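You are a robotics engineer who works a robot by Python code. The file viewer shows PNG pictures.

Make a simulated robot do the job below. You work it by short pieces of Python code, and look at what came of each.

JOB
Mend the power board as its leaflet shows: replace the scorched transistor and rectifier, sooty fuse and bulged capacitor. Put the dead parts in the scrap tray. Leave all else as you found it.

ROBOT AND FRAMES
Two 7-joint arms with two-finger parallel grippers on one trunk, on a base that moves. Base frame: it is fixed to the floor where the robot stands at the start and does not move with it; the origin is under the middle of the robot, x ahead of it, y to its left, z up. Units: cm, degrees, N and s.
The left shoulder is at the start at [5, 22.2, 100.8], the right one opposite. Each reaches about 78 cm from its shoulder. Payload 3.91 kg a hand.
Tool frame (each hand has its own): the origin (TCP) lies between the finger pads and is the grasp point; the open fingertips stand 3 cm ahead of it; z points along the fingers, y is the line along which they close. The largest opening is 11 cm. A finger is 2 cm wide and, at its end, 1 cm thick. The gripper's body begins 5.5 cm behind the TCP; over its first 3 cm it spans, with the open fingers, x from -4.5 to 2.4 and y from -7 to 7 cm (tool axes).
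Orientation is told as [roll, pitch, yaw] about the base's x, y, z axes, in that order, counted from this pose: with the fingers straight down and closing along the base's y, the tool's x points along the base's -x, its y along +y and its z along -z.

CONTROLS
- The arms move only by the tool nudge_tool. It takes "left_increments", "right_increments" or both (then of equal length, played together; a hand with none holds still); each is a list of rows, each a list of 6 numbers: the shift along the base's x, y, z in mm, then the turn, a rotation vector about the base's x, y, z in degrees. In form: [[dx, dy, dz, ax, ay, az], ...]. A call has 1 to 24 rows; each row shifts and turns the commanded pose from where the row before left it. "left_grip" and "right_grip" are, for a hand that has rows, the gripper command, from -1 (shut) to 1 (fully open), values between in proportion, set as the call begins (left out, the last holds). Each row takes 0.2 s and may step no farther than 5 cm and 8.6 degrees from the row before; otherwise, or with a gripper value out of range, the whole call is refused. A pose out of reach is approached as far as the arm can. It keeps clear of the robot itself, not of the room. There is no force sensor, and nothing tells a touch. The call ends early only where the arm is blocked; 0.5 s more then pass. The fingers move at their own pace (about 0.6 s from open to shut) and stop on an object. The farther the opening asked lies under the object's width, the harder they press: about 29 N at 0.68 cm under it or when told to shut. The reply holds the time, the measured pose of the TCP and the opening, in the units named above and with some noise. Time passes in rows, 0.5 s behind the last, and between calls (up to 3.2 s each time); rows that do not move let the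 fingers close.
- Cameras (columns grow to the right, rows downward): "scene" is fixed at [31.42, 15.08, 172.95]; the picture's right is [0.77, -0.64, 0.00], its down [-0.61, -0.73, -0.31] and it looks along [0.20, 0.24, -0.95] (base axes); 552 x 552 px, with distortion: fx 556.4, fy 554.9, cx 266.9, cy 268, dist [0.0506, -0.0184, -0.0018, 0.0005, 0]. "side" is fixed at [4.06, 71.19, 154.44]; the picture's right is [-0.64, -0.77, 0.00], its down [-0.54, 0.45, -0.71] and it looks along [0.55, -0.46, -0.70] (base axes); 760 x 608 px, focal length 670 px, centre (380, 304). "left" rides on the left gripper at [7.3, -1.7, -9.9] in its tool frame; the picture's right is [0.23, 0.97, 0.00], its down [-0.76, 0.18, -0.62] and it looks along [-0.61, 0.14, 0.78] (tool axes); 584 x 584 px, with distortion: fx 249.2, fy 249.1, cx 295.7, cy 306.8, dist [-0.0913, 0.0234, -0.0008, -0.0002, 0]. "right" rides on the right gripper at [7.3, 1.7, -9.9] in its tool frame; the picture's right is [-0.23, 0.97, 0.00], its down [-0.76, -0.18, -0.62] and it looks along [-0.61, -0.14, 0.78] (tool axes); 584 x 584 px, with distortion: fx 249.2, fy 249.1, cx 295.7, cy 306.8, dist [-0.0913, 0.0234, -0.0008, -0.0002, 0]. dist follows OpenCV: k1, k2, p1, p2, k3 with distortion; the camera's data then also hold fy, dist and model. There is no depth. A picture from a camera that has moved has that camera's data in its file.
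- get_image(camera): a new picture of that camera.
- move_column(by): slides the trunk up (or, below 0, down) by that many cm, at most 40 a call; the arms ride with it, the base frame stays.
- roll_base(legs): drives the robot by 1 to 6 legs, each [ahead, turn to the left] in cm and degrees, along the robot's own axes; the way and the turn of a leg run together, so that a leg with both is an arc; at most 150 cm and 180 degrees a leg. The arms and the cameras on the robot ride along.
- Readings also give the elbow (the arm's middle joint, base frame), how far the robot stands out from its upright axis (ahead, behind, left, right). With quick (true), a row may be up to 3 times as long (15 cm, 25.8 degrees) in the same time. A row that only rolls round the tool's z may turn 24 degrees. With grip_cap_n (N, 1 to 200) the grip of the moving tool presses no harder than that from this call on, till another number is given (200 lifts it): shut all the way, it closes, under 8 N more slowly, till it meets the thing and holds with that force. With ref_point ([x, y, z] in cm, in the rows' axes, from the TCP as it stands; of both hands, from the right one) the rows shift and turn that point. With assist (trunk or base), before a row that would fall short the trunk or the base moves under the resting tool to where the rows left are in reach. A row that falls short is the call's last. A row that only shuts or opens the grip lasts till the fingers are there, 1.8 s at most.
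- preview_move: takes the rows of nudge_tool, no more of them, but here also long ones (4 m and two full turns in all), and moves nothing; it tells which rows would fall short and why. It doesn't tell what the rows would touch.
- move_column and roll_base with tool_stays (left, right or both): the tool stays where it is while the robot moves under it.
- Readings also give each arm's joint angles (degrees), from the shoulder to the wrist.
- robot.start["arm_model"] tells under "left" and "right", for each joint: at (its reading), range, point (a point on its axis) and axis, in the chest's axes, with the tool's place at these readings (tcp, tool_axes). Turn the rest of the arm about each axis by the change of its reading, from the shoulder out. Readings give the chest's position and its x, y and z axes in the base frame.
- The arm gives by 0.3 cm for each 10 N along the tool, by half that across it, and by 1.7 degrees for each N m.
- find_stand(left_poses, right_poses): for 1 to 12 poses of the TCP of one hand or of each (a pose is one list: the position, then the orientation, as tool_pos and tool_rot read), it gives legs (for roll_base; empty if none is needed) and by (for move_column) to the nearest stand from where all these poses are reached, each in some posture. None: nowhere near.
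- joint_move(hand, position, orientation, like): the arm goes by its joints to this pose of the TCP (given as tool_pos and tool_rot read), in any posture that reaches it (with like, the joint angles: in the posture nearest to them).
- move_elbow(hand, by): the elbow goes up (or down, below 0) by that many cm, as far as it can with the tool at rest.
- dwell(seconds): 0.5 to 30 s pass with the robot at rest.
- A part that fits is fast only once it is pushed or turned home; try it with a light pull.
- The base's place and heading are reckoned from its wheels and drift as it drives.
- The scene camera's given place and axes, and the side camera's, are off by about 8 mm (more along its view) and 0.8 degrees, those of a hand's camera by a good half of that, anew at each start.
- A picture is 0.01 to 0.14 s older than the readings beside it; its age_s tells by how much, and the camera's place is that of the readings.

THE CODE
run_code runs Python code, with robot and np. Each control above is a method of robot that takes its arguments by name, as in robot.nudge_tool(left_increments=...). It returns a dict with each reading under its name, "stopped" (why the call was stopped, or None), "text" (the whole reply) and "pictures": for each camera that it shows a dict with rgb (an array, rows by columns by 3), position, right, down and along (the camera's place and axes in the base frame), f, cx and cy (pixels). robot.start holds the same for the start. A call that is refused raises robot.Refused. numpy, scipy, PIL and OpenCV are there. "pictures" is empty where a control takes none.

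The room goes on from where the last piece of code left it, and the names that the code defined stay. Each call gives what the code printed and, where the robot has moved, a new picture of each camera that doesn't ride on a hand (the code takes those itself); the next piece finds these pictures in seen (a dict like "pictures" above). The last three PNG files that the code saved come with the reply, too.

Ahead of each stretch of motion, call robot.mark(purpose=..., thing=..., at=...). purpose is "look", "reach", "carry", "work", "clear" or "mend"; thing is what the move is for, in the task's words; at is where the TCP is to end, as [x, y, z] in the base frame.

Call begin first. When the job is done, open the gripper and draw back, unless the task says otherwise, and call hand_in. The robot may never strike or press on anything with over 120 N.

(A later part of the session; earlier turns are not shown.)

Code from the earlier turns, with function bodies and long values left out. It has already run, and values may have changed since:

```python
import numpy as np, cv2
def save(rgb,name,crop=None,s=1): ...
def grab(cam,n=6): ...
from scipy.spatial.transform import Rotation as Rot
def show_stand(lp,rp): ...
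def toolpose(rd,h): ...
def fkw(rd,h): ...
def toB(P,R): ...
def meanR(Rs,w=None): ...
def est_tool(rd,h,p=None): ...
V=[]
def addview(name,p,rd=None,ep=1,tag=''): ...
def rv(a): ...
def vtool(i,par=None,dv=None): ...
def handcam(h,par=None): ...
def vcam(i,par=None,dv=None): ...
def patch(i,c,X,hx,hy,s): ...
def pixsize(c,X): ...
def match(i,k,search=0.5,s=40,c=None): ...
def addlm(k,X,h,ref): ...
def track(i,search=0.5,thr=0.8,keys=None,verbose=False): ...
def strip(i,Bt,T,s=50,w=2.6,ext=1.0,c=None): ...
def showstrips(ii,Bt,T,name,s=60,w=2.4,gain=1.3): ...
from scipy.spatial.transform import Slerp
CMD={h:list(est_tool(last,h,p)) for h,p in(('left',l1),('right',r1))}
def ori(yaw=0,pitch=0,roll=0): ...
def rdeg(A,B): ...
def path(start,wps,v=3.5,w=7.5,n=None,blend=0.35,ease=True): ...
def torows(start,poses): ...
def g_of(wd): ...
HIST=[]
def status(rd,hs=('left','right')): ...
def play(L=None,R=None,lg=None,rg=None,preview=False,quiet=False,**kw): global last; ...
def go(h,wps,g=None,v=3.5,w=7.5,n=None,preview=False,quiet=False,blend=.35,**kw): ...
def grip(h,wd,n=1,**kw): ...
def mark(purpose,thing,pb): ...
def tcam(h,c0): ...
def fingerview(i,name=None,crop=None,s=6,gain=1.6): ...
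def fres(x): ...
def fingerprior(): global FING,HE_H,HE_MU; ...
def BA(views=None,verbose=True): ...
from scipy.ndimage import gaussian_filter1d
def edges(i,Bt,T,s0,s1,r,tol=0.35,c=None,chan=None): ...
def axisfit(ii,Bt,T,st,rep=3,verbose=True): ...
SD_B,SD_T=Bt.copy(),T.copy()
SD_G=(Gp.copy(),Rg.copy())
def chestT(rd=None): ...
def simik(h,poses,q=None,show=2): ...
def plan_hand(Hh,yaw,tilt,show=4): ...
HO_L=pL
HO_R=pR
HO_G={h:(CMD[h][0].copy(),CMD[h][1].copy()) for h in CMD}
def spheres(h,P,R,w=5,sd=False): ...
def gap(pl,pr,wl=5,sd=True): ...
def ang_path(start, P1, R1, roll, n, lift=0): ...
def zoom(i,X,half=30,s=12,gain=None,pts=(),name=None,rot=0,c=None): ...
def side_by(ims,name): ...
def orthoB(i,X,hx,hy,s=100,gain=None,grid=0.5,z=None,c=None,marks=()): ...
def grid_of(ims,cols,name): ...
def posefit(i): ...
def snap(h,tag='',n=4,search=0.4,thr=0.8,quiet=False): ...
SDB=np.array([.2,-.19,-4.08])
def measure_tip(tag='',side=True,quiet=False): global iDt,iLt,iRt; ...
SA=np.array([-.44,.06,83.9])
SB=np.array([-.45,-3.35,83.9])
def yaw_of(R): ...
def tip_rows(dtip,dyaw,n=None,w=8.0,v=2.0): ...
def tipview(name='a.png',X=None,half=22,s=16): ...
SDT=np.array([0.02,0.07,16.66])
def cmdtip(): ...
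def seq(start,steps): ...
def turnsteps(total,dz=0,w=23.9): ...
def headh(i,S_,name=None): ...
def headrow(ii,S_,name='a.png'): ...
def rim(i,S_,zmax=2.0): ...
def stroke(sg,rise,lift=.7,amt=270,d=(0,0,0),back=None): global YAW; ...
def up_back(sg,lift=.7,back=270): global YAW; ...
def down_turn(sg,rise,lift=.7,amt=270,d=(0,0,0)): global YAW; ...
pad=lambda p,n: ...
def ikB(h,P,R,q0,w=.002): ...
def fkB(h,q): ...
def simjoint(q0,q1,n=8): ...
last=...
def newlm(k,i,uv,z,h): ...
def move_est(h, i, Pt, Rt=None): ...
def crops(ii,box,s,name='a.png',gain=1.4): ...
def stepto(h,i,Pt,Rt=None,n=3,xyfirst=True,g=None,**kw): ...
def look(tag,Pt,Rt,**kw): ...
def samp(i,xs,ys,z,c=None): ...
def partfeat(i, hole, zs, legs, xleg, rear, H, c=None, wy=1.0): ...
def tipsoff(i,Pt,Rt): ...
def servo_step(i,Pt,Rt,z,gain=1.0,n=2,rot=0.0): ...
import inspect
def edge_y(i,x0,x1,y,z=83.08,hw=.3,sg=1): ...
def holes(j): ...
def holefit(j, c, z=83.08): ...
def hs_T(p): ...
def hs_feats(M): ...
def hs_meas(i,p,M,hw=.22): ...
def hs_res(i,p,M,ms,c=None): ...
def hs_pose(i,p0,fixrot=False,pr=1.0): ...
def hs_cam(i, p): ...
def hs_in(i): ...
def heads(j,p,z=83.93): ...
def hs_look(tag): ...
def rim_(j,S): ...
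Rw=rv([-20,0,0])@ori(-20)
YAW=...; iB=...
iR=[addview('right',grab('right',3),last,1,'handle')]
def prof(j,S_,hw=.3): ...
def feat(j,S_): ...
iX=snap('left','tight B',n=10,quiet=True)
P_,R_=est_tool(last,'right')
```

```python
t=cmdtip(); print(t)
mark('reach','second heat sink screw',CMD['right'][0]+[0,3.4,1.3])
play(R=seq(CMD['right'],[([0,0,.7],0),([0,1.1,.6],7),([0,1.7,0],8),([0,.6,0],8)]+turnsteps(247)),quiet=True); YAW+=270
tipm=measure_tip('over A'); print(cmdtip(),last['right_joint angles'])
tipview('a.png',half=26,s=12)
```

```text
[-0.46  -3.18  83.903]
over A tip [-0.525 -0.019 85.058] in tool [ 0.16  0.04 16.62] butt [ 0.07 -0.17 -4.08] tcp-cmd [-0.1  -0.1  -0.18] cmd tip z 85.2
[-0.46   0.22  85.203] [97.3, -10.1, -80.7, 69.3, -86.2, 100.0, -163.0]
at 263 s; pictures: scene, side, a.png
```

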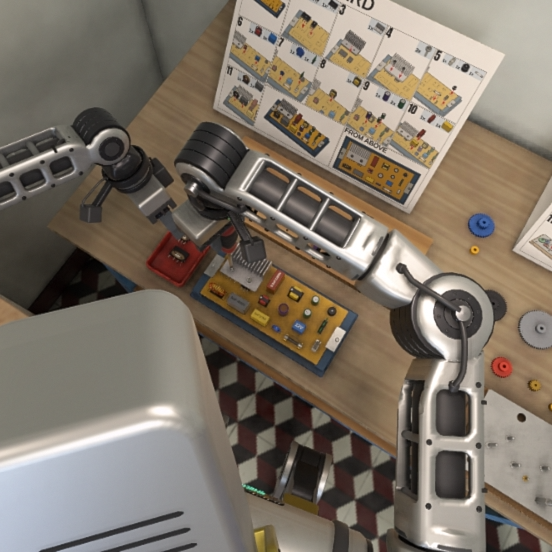

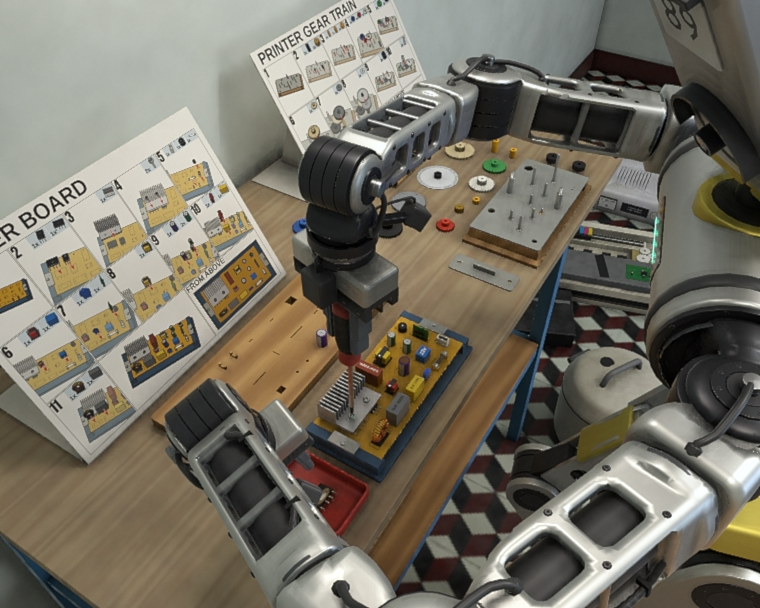

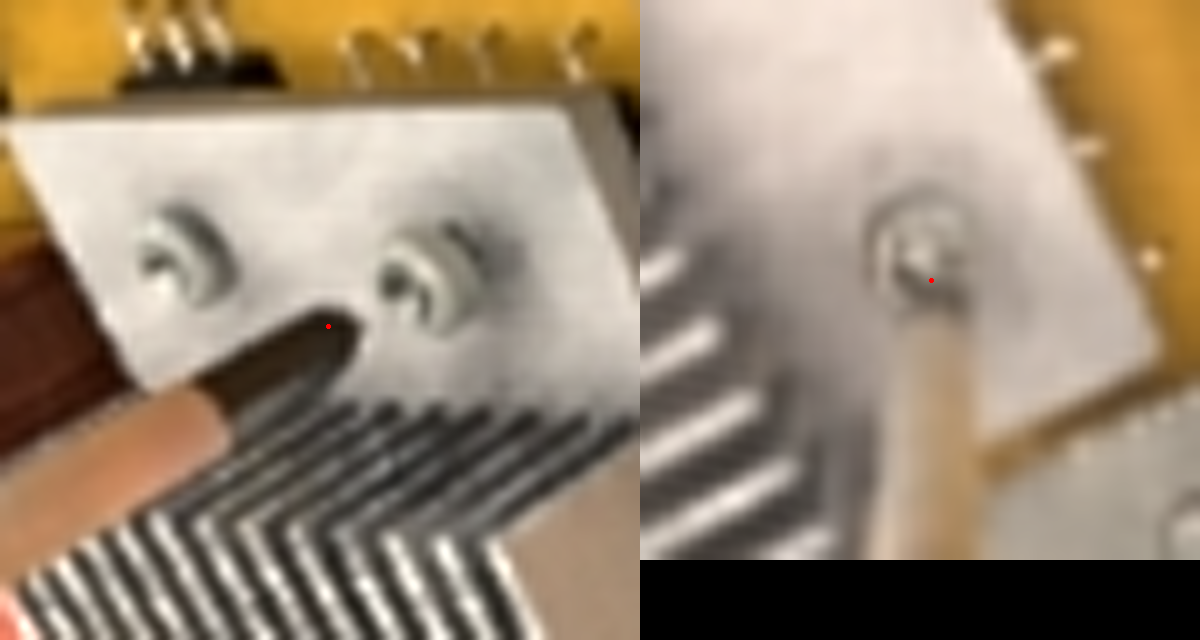

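```python
mark('work','second heat sink screw',CMD['right'][0]+[.06,.03,-1.5])
play(R=seq(CMD['right'],[([.06,.03,-.45],0),([0,0,-.42],0),([0,0,-.25],0)]+turnsteps(-270,-.052)),quiet=True); YAW-=270
iA=[snap('left','tight A',quiet=True)]
def rep():
    P_,R_=est_tool(last,'right'); print(feat(iA[-1],SA),'err',(P_-CMD['right'][0]).round(2),rdeg(CMD['right'][1],R_).round(1),last['right_joint angles'][6],last['right_gripper_width'],last['chest position'][2])
for j in(27,33,36,48,52,54): print(j,feat(j,SA))
rep()
if rim_(iA[-1],SA)<84.14:
    for k in range(3):
        stroke(-1,-.052,lift=.75); iA.append(snap('left','tight A',quiet=True)); rep()
        if feat(iA[-1],SA)[0]>feat(iA[-2],SA)[0]-.02: print('no progress'); break
headrow([54]+iA+[27],SA,'b.png')
```

```text
27 (np.float64(85.205), 83.813, np.float64(83.6), np.float64(83.315))
33 (np.float64(85.285), 83.847, np.float64(83.645), np.float64(83.355))
36 (np.float64(85.325), 83.927, np.float64(83.705), np.float64(83.38))
48 (np.float64(85.42), 84.107, np.float64(83.915), np.float64(83.3))
52 (np.float64(85.475), 84.173, np.float64(83.66), np.float64(83.49))
54 (np.float64(85.465), 84.14, np.float64(83.955), np.float64(83.445))
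(np.float64(85.39), 84.093, np.float64(83.905), np.float64(83.45)) err [-0.04 -0.19  0.07] [-0.3  0.2  0.1] 106.3 2.9 112.33
(np.float64(85.34), 84.04, np.float64(83.855), np.float64(83.3)) err [-0.01 -0.17  0.06] [-0.3  0.2  0.1] 106.6 2.9 113.0
(np.float64(85.28), 84.007, np.float64(83.8), np.float64(83.3)) err [-0.12 -0.19  0.13] [-0.3 -0.1 -0.3] 107.2 2.9 112.76
(np.float64(85.225), 83.933, np.float64(83.725), np.float64(83.3)) err [-0.08 -0.02  0.1 ] [-0.6 -0.1 -0.4] 107.3 2.9 113.06
at 285 s; pictures: scene, side, b.png
```

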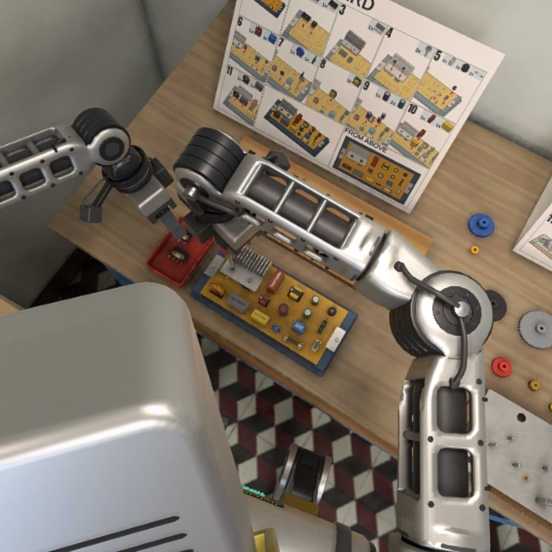

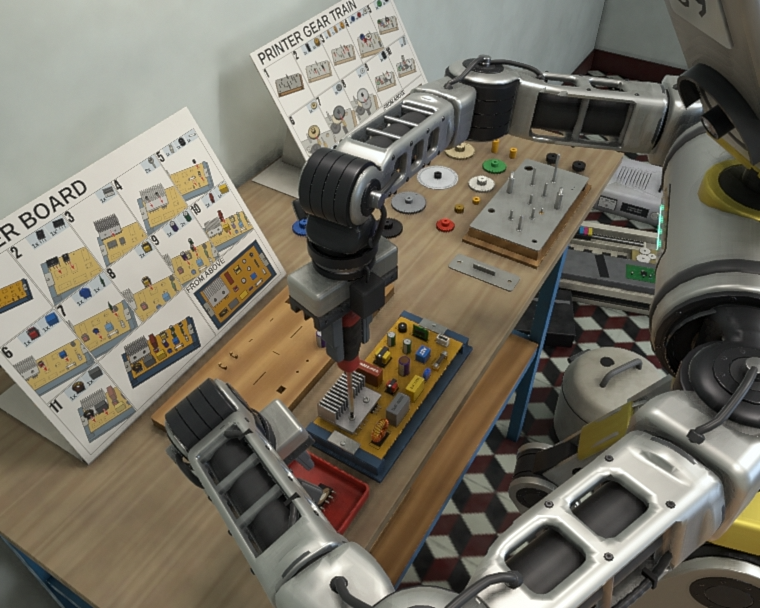

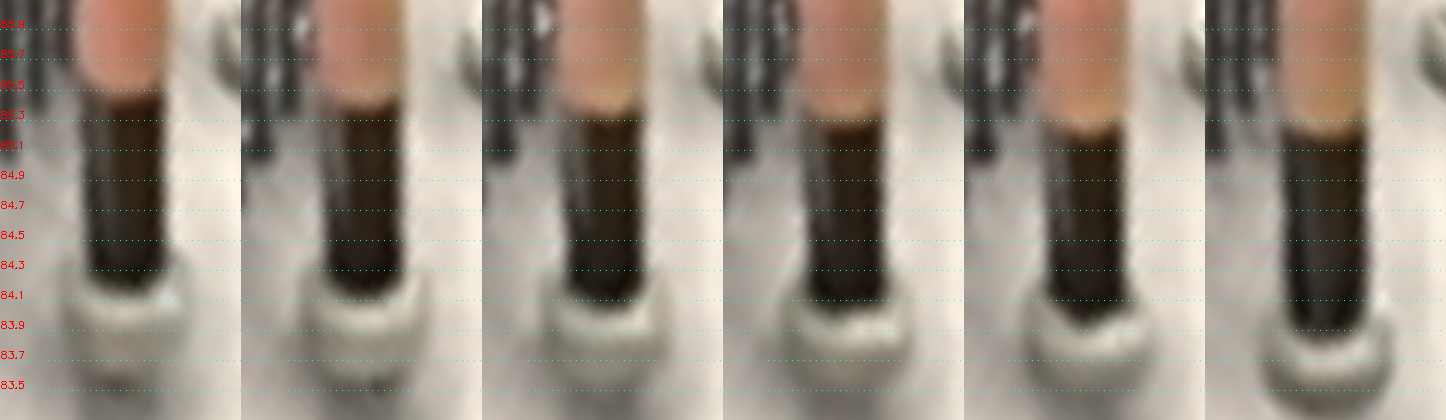

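```python
for k in range(3):
    stroke(-1,-.052 if k<2 else -.035,lift=.75,amt=270 if k<2 else 310,back=270); iA.append(snap('left','tight A',n=8,quiet=True)); rep()
    if feat(iA[-1],SA)[0]>feat(iA[-2],SA)[0]-.015: print('no progress'); break
print(YAW)
headrow(iA[-4:]+[27,17],SA,'b.png')
```

```text
(np.float64(85.175), 83.88, np.float64(83.665), np.float64(83.355)) err [-0.07 -0.07  0.15] [-0.5  0.   0. ] 106.8 2.9 113.11
(np.float64(85.125), 83.833, np.float64(83.615), np.float64(83.315)) err [-0.15 -0.11  0.15] [-0.4 -0.3  0.2] 107.2 2.9 113.08
(np.float64(85.1), 83.793, np.float64(83.6), np.float64(83.3)) err [-0.13 -0.19  0.12] [-0.3  0.   0.4] 146.6 2.9 113.54
-234
at 305 s; pictures: scene, side, b.png
```

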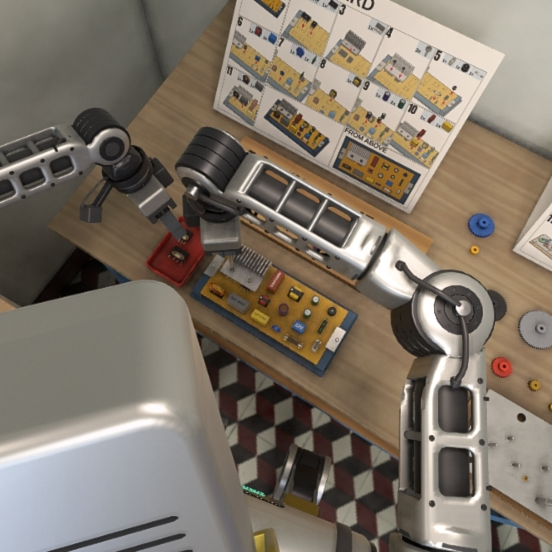

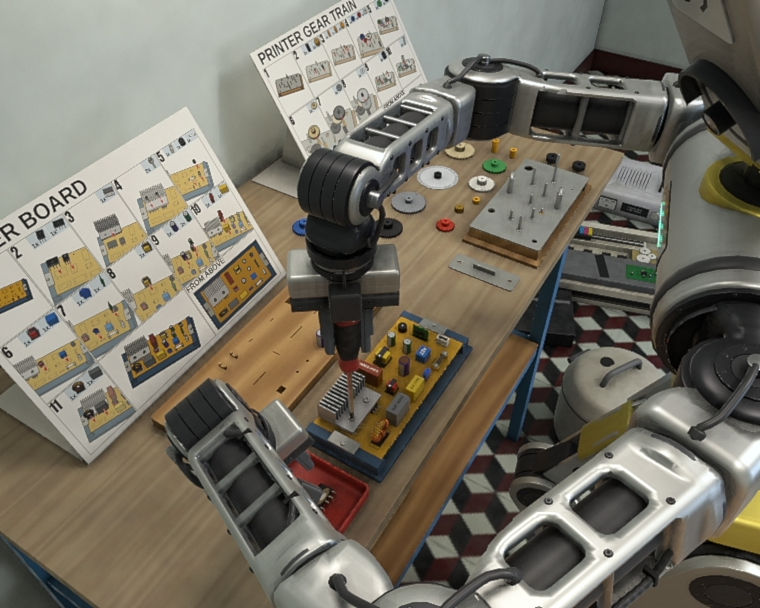

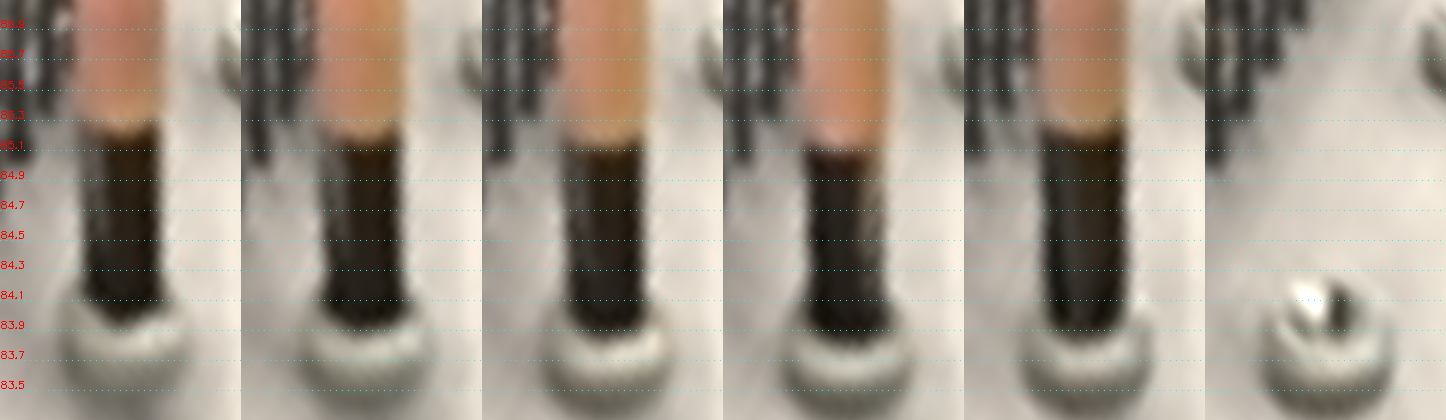

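```python
for h in('left','right'): print(h,HO_G[h][0].round(2),HO_G[h][1].round(3).tolist())
print(type(HO_L),len(HO_L),len(HO_R)); print([q[0].round(1).tolist() for q in HO_L]); print([q[0].round(1).tolist() for q in HO_R])
print('SD',SD_G,SD_B,SD_T,SDB,SDT)
for j in(7,8,9,10,13,14): print(j,V[j]['cam'],vtool(j)[0].round(2),V[j]['w'])
for n,(rd,cm) in enumerate(HIST[:12]): print(n,rd['t'],cm['left'][0].round(1),cm['right'][0].round(1),rd['left_joint angles'],rd['right_joint angles'],rd['left_gripper_width'],rd['right_gripper_width'])
j=addview('right',grab('right',3),last,1,'handle')
crops([14,18,j],(190,60,420,420),2,'a.png'); crops([8,9,13],(100,60,500,500),1.3,'b.png')
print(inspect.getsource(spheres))
```

```text
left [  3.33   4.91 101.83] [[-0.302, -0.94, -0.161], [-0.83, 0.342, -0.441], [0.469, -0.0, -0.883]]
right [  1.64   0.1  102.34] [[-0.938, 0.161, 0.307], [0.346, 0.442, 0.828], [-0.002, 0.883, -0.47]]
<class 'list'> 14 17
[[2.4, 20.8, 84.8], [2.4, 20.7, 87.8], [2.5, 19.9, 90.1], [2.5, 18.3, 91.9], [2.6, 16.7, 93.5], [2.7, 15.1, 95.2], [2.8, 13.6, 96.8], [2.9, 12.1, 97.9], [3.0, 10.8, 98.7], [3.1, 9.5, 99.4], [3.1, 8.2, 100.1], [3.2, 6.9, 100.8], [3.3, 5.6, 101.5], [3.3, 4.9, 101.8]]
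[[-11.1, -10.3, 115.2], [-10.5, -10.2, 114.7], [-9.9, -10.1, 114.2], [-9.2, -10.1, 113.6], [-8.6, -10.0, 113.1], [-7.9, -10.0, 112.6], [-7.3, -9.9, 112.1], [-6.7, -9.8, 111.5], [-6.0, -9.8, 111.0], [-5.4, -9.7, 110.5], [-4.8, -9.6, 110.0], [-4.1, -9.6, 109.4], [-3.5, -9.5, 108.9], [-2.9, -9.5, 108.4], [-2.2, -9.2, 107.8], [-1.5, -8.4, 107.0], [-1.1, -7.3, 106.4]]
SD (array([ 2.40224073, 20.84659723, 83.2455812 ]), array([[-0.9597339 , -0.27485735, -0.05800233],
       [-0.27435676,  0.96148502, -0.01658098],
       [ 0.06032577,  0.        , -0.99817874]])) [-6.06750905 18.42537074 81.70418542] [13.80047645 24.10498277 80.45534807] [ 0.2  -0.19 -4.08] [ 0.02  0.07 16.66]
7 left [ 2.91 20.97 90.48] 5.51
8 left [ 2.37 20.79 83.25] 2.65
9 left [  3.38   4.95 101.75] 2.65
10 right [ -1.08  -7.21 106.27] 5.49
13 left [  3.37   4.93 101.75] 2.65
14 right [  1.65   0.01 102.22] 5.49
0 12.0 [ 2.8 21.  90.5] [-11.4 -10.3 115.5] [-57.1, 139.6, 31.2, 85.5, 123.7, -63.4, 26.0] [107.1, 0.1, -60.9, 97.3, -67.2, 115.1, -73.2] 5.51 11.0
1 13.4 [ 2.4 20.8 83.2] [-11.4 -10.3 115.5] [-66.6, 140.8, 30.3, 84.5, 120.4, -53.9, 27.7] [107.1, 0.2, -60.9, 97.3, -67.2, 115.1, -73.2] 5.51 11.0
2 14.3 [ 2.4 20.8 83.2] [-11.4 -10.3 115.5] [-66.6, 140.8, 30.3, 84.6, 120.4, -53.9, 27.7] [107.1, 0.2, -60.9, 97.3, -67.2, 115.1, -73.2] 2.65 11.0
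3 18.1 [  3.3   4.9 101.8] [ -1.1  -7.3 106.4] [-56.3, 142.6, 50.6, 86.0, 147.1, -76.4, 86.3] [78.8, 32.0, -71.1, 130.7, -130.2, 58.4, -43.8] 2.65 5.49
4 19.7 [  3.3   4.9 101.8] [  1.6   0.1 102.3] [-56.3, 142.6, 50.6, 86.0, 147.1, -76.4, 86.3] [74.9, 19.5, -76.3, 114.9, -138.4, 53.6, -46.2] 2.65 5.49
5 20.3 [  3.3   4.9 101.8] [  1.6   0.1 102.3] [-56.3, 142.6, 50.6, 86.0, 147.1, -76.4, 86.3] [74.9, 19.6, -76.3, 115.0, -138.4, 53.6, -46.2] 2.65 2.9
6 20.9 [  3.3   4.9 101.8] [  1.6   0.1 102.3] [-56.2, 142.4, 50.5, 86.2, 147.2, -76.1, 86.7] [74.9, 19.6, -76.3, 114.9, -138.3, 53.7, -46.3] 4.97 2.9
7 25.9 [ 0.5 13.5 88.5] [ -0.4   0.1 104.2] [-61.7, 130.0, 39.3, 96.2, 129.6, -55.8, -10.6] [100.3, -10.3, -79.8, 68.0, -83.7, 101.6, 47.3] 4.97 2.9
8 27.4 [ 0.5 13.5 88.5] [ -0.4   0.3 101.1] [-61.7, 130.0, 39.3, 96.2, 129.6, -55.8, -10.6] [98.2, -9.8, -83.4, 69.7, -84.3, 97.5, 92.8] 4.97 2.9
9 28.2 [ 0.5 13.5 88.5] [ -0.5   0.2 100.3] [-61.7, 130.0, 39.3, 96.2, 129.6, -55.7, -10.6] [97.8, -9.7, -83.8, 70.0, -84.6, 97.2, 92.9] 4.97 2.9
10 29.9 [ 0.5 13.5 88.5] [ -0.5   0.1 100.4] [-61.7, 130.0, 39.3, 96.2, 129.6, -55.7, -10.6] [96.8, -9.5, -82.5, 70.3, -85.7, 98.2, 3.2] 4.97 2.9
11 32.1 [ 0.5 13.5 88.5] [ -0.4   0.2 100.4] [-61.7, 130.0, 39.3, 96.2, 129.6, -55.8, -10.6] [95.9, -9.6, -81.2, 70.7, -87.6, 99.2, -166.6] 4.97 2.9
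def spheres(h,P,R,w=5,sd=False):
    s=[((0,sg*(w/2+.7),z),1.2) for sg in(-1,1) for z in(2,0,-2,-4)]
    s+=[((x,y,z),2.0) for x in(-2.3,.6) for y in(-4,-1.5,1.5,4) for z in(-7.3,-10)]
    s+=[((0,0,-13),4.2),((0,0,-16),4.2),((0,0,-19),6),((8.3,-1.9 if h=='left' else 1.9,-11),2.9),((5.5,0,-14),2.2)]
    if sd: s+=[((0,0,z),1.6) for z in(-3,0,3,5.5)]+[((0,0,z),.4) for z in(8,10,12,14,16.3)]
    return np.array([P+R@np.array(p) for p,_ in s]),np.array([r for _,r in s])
at 305 s; pictures: a.png, b.png
```

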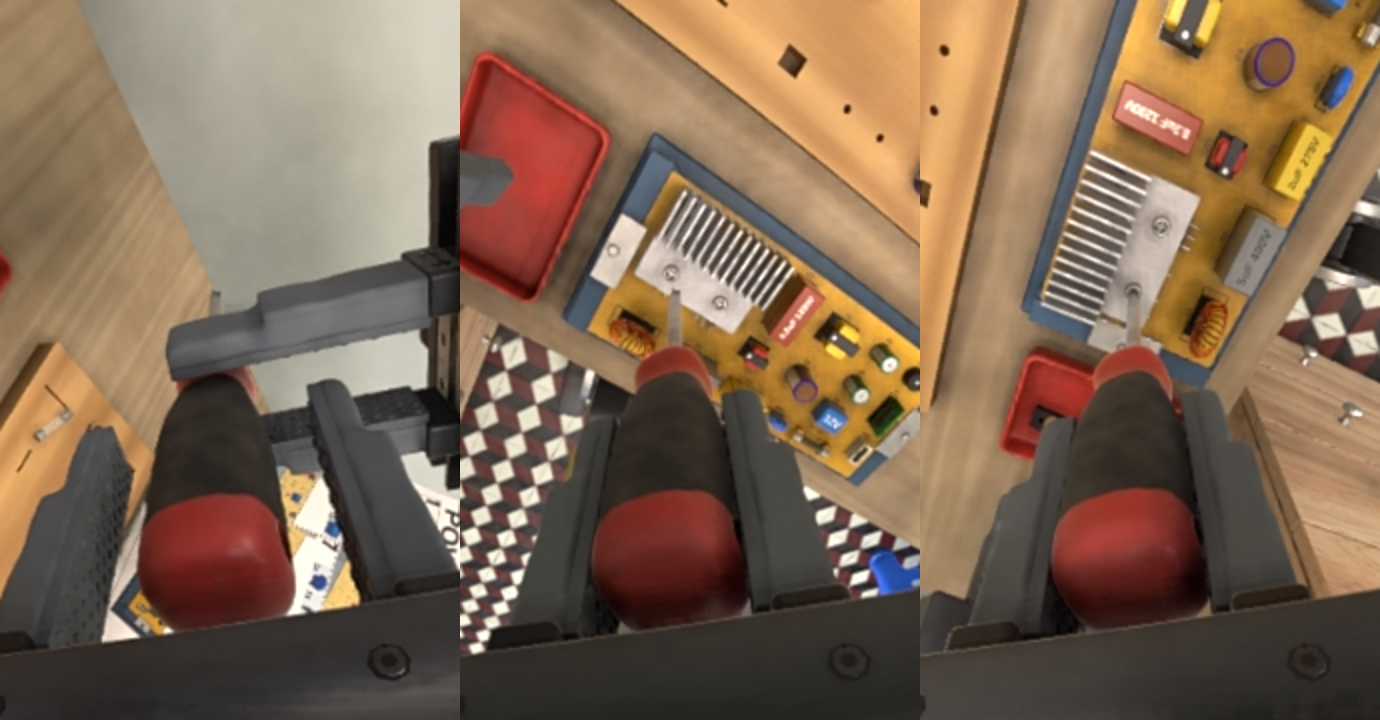

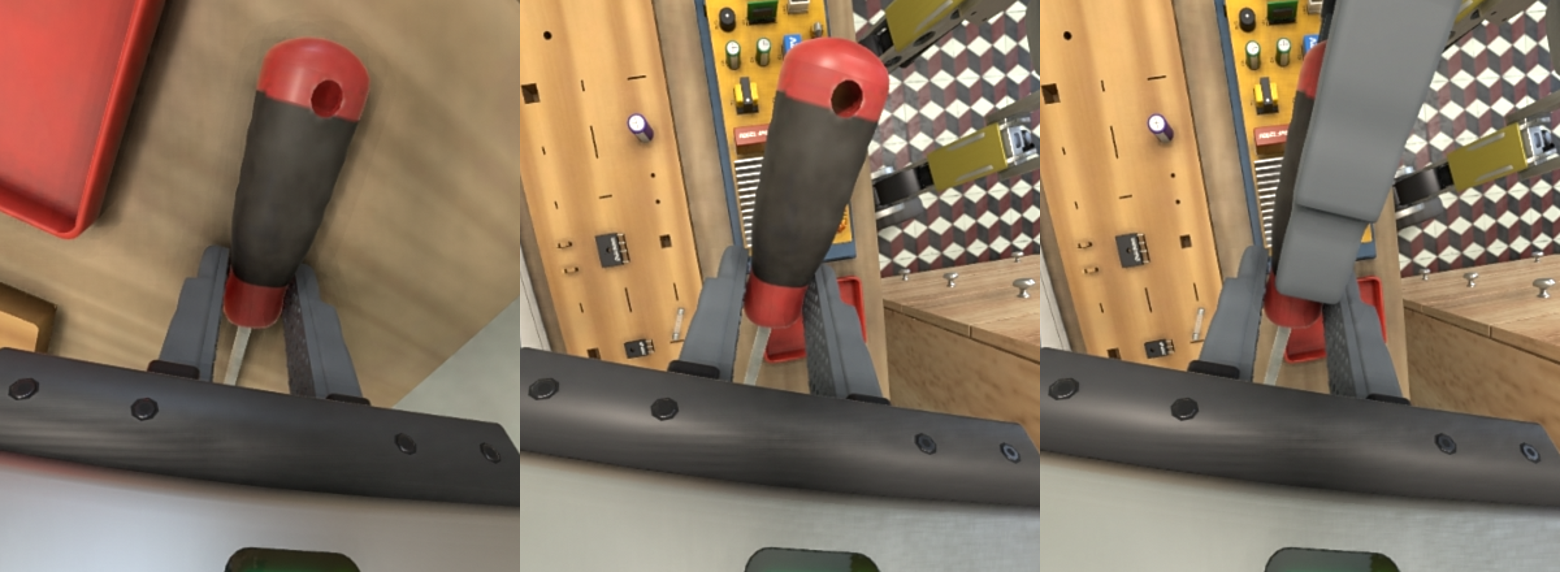

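```python
PL,RL=HO_G['left']; PR,RR=HO_G['right']
st=seq(CMD['right'],[([0,0,.8],0),([0,0,1.6],6)]+turnsteps(200))
Pa,Ra=st[-1]; print('yaw',np.degrees(np.arctan2(-Ra[1,0],-Ra[0,0])),np.linalg.norm(rdeg(Ra,RR)))
sw=path((Pa,Ra),[(PR+[0,0,.35],RR)],w=7.6)
Rr_=st+sw; print(len(Rr_)); print([(q[0]+q[1]@SDT).round(0).tolist() for q in sw])
pre=PL-RL[:,2]*6.0
Rm=Slerp([0,1],Rot.from_matrix([Rw,RL]))(.5).as_matrix()
lp=path(CMD['left'],[(np.array([2.5,18.5,99.5]),Rm),(pre,RL)],w=7.0,blend=1.5); print(len(lp))
for delay in(4,6,8):
    Ll=[tuple(CMD['left'])]*delay+lp; n=max(len(Ll),len(Rr_))
    print(delay,n,[round(gap(Ll[min(k,len(Ll)-1)],Rr_[min(k,len(Rr_)-1)],5.5),1) for k in range(n)])
q=simik('left',lp+[(PL,RL)],show=4); simik('right',Rr_,show=4)
print('final gap',gap((PL,RL),(PR,RR),5.5),gap((pre,RL),(PR,RR),5.5))
```

```text
yaw -28.00000000000002 62.408487805665395
21
[[0.0, 1.0, 86.0], [1.0, 3.0, 86.0], [2.0, 5.0, 87.0], [3.0, 6.0, 88.0], [4.0, 8.0, 89.0], [5.0, 10.0, 90.0], [5.0, 11.0, 91.0], [6.0, 12.0, 92.0], [7.0, 13.0, 94.0], [7.0, 14.0, 95.0]]
15
4 21 [7.1, 7.4, 7.0, 6.8, 7.3, 8.5, 6.7, 5.3, 5.6, 4.6, 5.3, 5.2, 5.9, 6.5, 5.9, 4.9, 4.2, 3.7, 3.2, 3.2, 3.2]
6 21 [7.1, 7.4, 7.0, 6.8, 7.1, 7.7, 6.7, 4.7, 5.1, 7.5, 7.5, 7.1, 7.4, 7.9, 7.4, 6.5, 5.6, 4.6, 3.8, 3.3, 3.2]
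8 23 [7.1, 7.4, 7.0, 6.8, 7.1, 7.7, 6.8, 4.9, 4.8, 6.9, 8.7, 9.3, 9.1, 8.6, 7.9, 7.1, 6.3, 5.3, 4.3, 3.3, 3.0, 3.2, 3.2]
0 [ 87.  59. -98.  94. 107. -73.   1.] 0.0 elb [-26.  30. 112.]
4 [ 95.  57. -98.  86. 114. -85.  23.] 0.0 elb [-25.  29. 115.]
8 [101.  53. -98.  80. 120. -93.  50.] 0.0 elb [-23.  28. 117.]
12 [107.  46. -99.  79. 128. -94.  83.] 0.0 elb [-21.  26. 120.]
15 [ 104.   44. -101.   87.  128.  -85.   98.] 0.0 elb [-20.  26. 119.]
0 [ 94. -10. -82.  70. -89.  99. 147.] 0.0 elb [ -1. -28. 116.]
4 [ 95. -11. -80.  69. -88. 100.  76.] 0.0 elb [ -1. -28. 117.]
8 [ 95. -11. -79.  69. -89. 101. -18.] 0.0 elb [ -1. -28. 116.]
12 [ 93.  -4. -78.  80. -94.  93. -56.] 0.0 elb [  0. -31. 115.]
16 [  85.   10.  -77.  104. -115.   72.  -50.] 0.0 elb [  2. -38. 112.]
20 [  73.   19.  -77.  115. -141.   53.  -46.] 0.0 elb [  1. -43. 106.]
final gap 0.6457372187972159 3.277478748861009
at 305 s; pictures: none, as the robot has not moved
```

```python
st=seq(CMD['right'],[([0,0,.8],0),([0,0,2.6],6)]+turnsteps(200))
sw=path(st[-1],[(PR+[0,0,.3],RR)],w=7.6); Rr_=st+sw
Ll=[tuple(CMD['left'])]*6+lp
play(L=Ll,R=Rr_,preview=True)
mark('carry','screwdriver',PR)
play(L=Ll,R=Rr_,lg=5.5)
iL=snap('left','ho2'); iRr=addview('right',grab('right',3),last,1,'ho2')
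crops([13,iL],(100,60,500,500),1.6,'b.png')
```

```text
preview: every row is in reach
left B [  4.23   7.54 106.97] err [-0.06 -0.02 -0.15] [ 0.2 -0.1  0.1] w 5.52 q [107.8, 43.3, -97.4, 78.8, 129.6, -95.0, 96.2] elb [-20.  25. 120.]
right B [  1.59  -0.03 102.78] err [-0.05 -0.13  0.14] [ 0.1  0.  -0.1] w 2.9 q [76.1, 19.8, -78.7, 115.2, -140.1, 52.6, -43.6] elb [  1. -44. 106.]
t 309.4 chest [16.47, 9.96, 112.85] stopped None
view 170 left ho2 marks 26 px 0.12 [-0.03 -0.    0.04 -0.04 -0.02 -0.08]
at 309 s; pictures: scene, side, b.png
```

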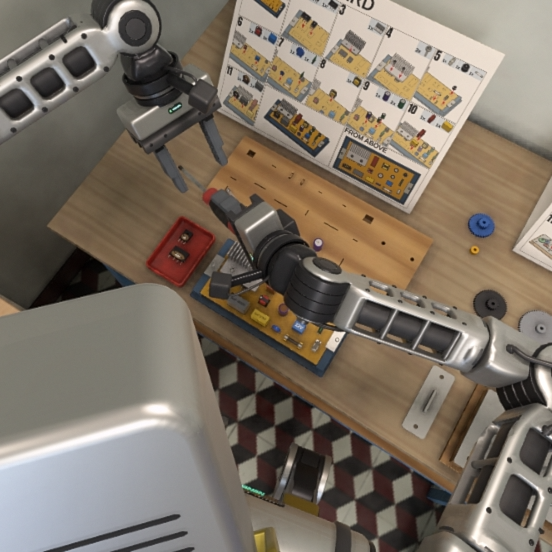

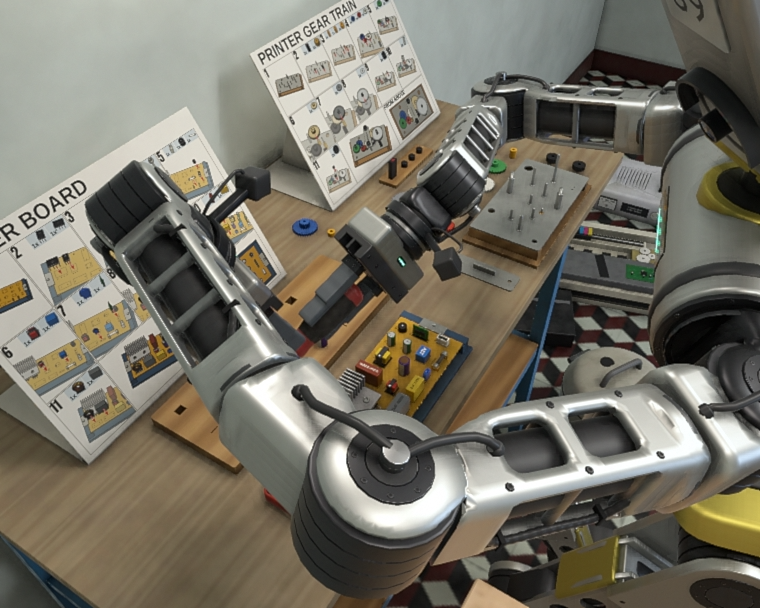

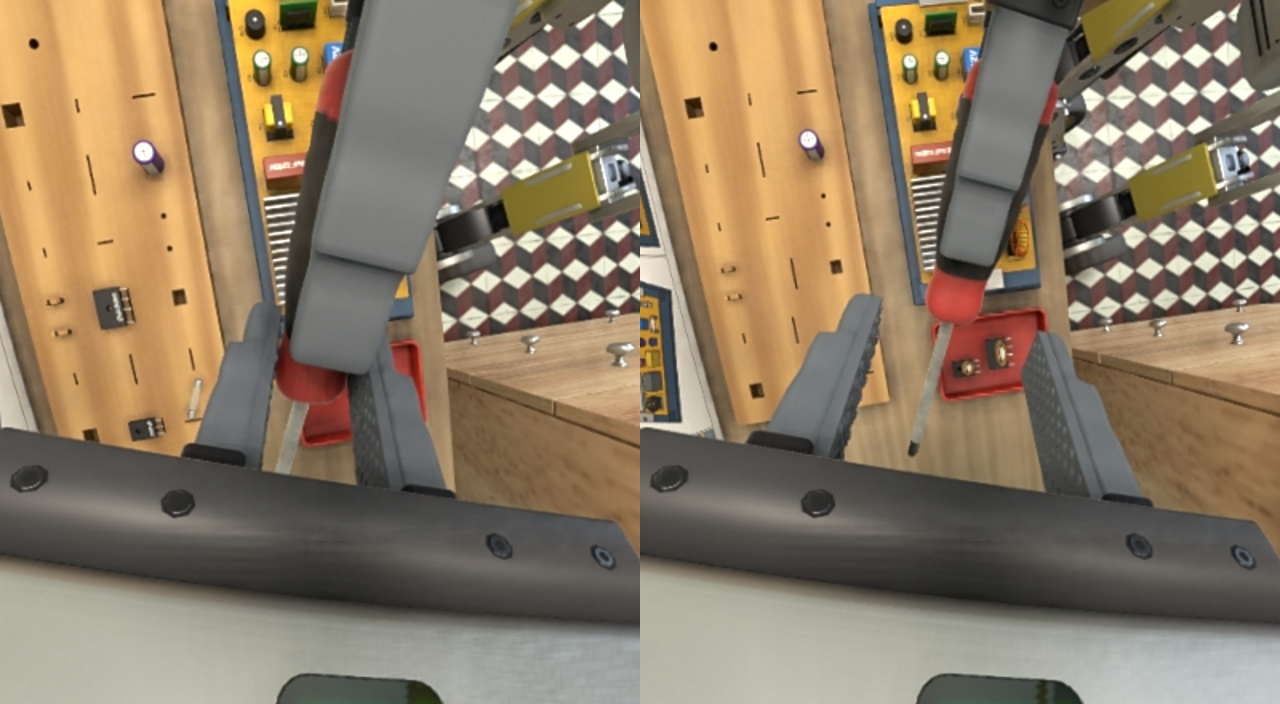

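```python
Pr_,Rr2=est_tool(last,'right'); P14,R14=vtool(14); P13,R13=vtool(13)
Pt=Pr_+Rr2@R14.T@(P13-P14); print(Pt, vtool(iL)[0])
P,R=CMD['left']; d=Pt-vtool(iL)[0]
mark('reach','screwdriver',Pt)
play(L=[(P+d*f,R) for f in(.3,.68,.92,1)],quiet=True)
i=snap('left','ho2 at'); print(vtool(i)[0]-Pt); crops([13,i],(100,60,500,500),1.6,'b.png')
if np.linalg.norm(vtool(i)[0]-Pt)<.3:
    grip('left',0); i2=addview('left',grab('left',3),last,1,'ho2 gripped'); crops([13,i,i2],(100,60,500,500),1.3,'b.png'); status(last)
```

```text
[  3.3355185    4.88264358 102.32874   ] [  4.19260889   7.52194307 106.94733472]
view 172 left ho2 at marks 24 px 0.13 [-0.02 -0.03 -0.01 -0.02 -0.03 -0.03]
[ 0.03313943 -0.03514056 -0.02277917]
left B [  3.31   4.93 102.34] err [-0.13  0.01 -0.16] [ 0.1 -0.  -0.2] w 2.69 q [103.7, 44.0, -97.5, 86.1, 127.1, -88.3, 99.3] elb [-20.  25. 117.]
t 311.0 chest [16.56, 9.97, 112.16] stopped None
left B [  3.31   4.93 102.34] err [-0.13  0.01 -0.16] [ 0.1 -0.  -0.2] w 2.69 q [103.7, 44.0, -97.5, 86.1, 127.1, -88.3, 99.3] elb [-20.  25. 117.]
right B [  1.65   0.01 102.73] err [ 0.01 -0.09  0.08] [-0.2  0.  -0.3] w 2.9 q [76.9, 19.7, -78.2, 115.2, -139.1, 53.3, -43.6] elb [  1. -43. 106.]
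t 311.0 chest [16.56, 9.97, 112.16] stopped None
at 311 s; pictures: scene, side, b.png
```

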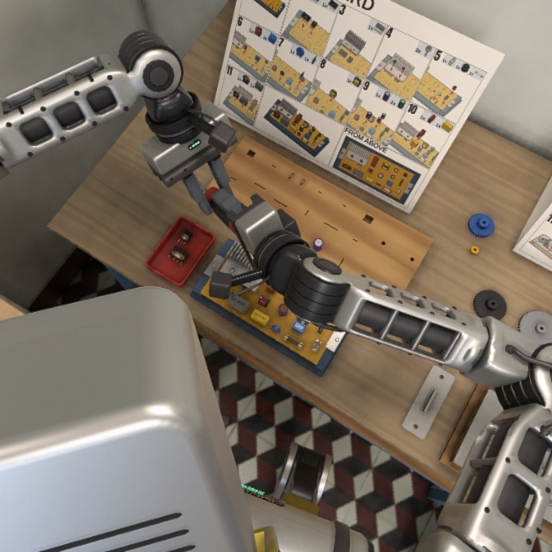

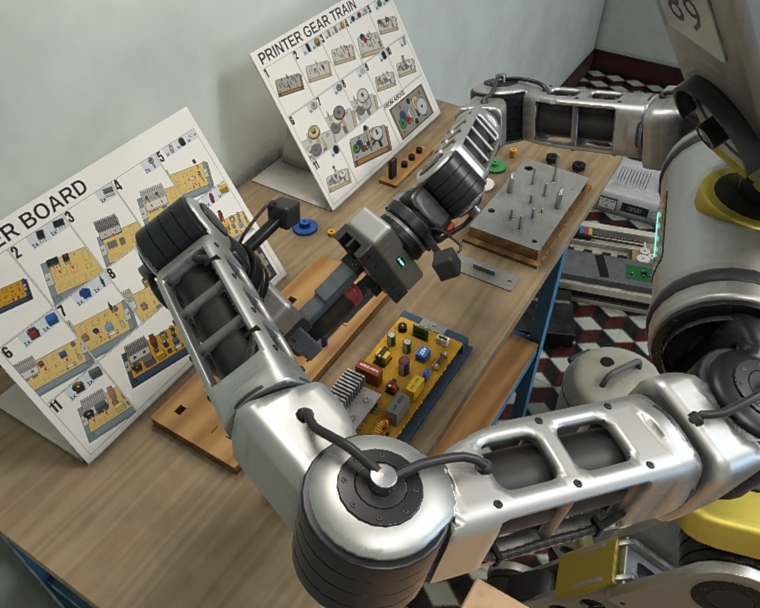

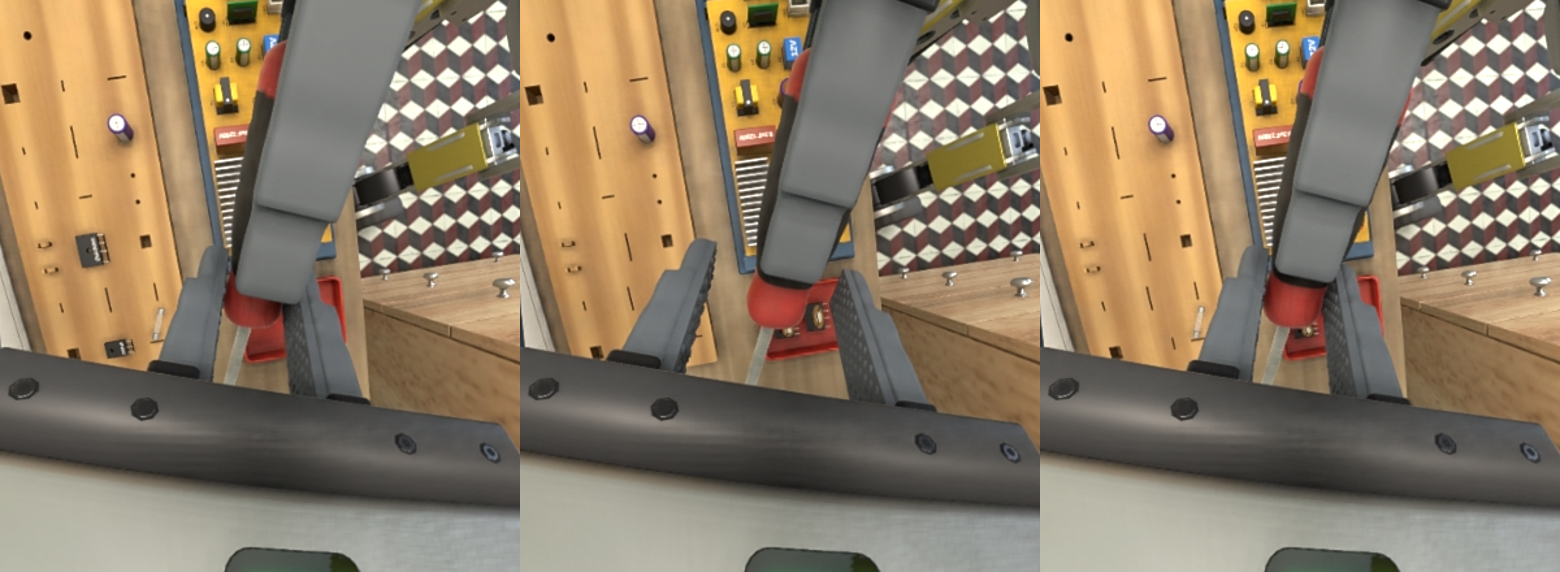

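```python
Pr0,Rr0=CMD['right']
Rpk=rv([14,0,0]).T@Rr0; print(Rpk[:,2])
Ppk=np.array([3,-29,95.])
rp=path((Pr0,Rr0),[(Pr0-Rr0[:,2]*8.5,Rr0),(np.array([0,-16,104]),Slerp([0,1],Rot.from_matrix([Rr0,Rpk]))(.4).as_matrix()),(Ppk,Rpk)],v=3.0,blend=.8)
print(len(rp)); simik('right',rp,show=3)
Gp,Rg=SD_G; print(vtool(8)[0],rdeg(Rg,vtool(8)[1]))
Pl0,Rl0=CMD['left']
lp=path((Pl0,Rl0),[(Pl0+[.8,3.5,-.6],Rl0),(np.array([3,18,92]),Rg),(Gp+[0,0,4.5],Rg),(Gp+[0,0,1.3],Rg)],v=3,w=7,blend=.8)
print(len(lp)); simik('left',lp,show=3)
sdb=Rg.T@(SD_B-Gp); sdt=Rg.T@(SD_T-Gp)
Ll=[(Pl0,Rl0)]*2+lp
def sdgap(pl,pr):
    b,rb=spheres('right',*pr,5.5); pts=np.array([pl[0]+pl[1]@(sdb+(sdt-sdb)*f) for f in(.05,.2,.35)]); return float((np.linalg.norm(pts[:,None]-b[None],axis=2)-1.6-rb).min())
n=max(len(Ll),len(rp)); print([round(sdgap(Ll[min(k,len(Ll)-1)],rp[min(k,len(rp)-1)]),1) for k in range(n)])
print([(q[0]+q[1]@sdt).round(0).tolist() for q in lp])
print('gap at fuse',gap((np.array([-5.1,-15,86.]),ori(-90)),(Ppk,Rpk),3),gap((np.array([-1.8,-10.9,87.]),ori(0)),(Ppk,Rpk),3))
```

```text
[ 0.30679131  0.68934598 -0.65626306]
13
0 [  77.   22.  -78.  118. -138.   54.  -43.] 0.0 elb [  2. -44. 106.]
3 [  80.   36.  -74.  132. -130.   56.  -44.] 0.0 elb [  0. -51. 108.]
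6 [  79.   53.  -74.  139. -120.   51.  -55.] 0.0 elb [ -4. -59. 109.]
9 [  75.   70.  -77.  140. -112.   43.  -72.] 0.0 elb [-10. -65. 109.]
12 [  71.   80.  -81.  137. -104.   36.  -91.] 0.0 elb [-15. -68. 110.]
[ 2.37364256 20.7929829  83.24993702] [0.15925254 0.1123871  0.10064292]
14
0 [104.  45. -98.  84. 127. -90.  97.] 0.0 elb [-20.  26. 117.]
3 [102.  46. -99.  81. 120. -93.  79.] 0.0 elb [-20.  26. 116.]
6 [ 100.   48. -101.   84.  110.  -91.   60.] 0.0 elb [-21.  27. 116.]
9 [  98.   52. -104.   89.   99.  -86.   43.] 0.0 elb [-22.  28. 115.]
12 [  92.   54. -107.   86.   94.  -78.   35.] 0.0 elb [-23.  29. 112.]
13 [  90.   54. -107.   86.   94.  -76.   35.] 0.0 elb [-23.  28. 112.]
[0.4, 0.5, 1.0, 4.8, 9.0, 13.1, 17.1, 21.1, 25.1, 29.2, 33.3, 37.7, 40.7, 42.2, 43.8, 44.2]
[[7.0, 15.0, 95.0], [8.0, 17.0, 94.0], [9.0, 18.0, 94.0], [10.0, 19.0, 93.0], [11.0, 20.0, 92.0], [12.0, 20.0, 92.0], [12.0, 21.0, 91.0], [13.0, 21.0, 91.0], [14.0, 21.0, 90.0], [14.0, 21.0, 89.0], [14.0, 22.0, 88.0], [14.0, 23.0, 86.0], [14.0, 24.0, 83.0], [14.0, 24.0, 82.0]]
gap at fuse 6.384254641015708 7.900694473757397
at 311 s; pictures: none, as the robot has not moved
```

```python
Ppk=np.array([4,-29,95.])
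rp=path((Pr0,Rr0),[(Pr0-Rr0[:,2]*8.5,Rr0),(np.array([1.5,-16,103]),Slerp([0,1],Rot.from_matrix([Rr0,Rpk]))(.4).as_matrix()),(Ppk,Rpk)],v=3.0,blend=.8)
Ll=[(Pl0,Rl0)]*3+lp; Rl=[(Pr0,Rr0)]*2+rp
t=robot.preview_move(left_increments=torows(CMD['left'],Ll),right_increments=torows(CMD['right'],Rl+[Rl[-1]]*(len(Ll)-len(Rl))))['text']; print(t)
if 'every row is in reach' in t:
    mark('carry','screwdriver',Gp)
    play(L=Ll,R=Rl,rg=5.5)
    i=snap('left','sd back'); print(vtool(i)[0]-Gp)
    crops([8,i],(100,60,500,500),1.6,'b.png'); save(grab('right',2)['rgb'],'a.png',s=1.5)
```

```text
every row is in reach
left B [ 2.31 20.66 84.23] err [-0.09 -0.19 -0.31] [-0.  -0.2 -0.1] w 2.69 q [88.3, 53.5, -105.2, 85.2, 92.4, -76.1, 34.7] elb [-23.  29. 111.]
right B [  4.06 -29.07  95.2 ] err [ 0.06 -0.07  0.2 ] [0.1 0.2 0.2] w 5.49 q [68.4, 79.1, -78.8, 134.6, -101.9, 36.7, -93.7] elb [-15. -68. 110.]
t 315.3 chest [16.55, 9.85, 112.54] stopped None
view 174 left sd back marks 5 px 0.25 [-0.03  0.11  0.01  0.   -0.02  0.  ]
[-0.09771384 -0.00955954  0.95435292]
at 315 s; pictures: scene, side, b.png, a.png
```

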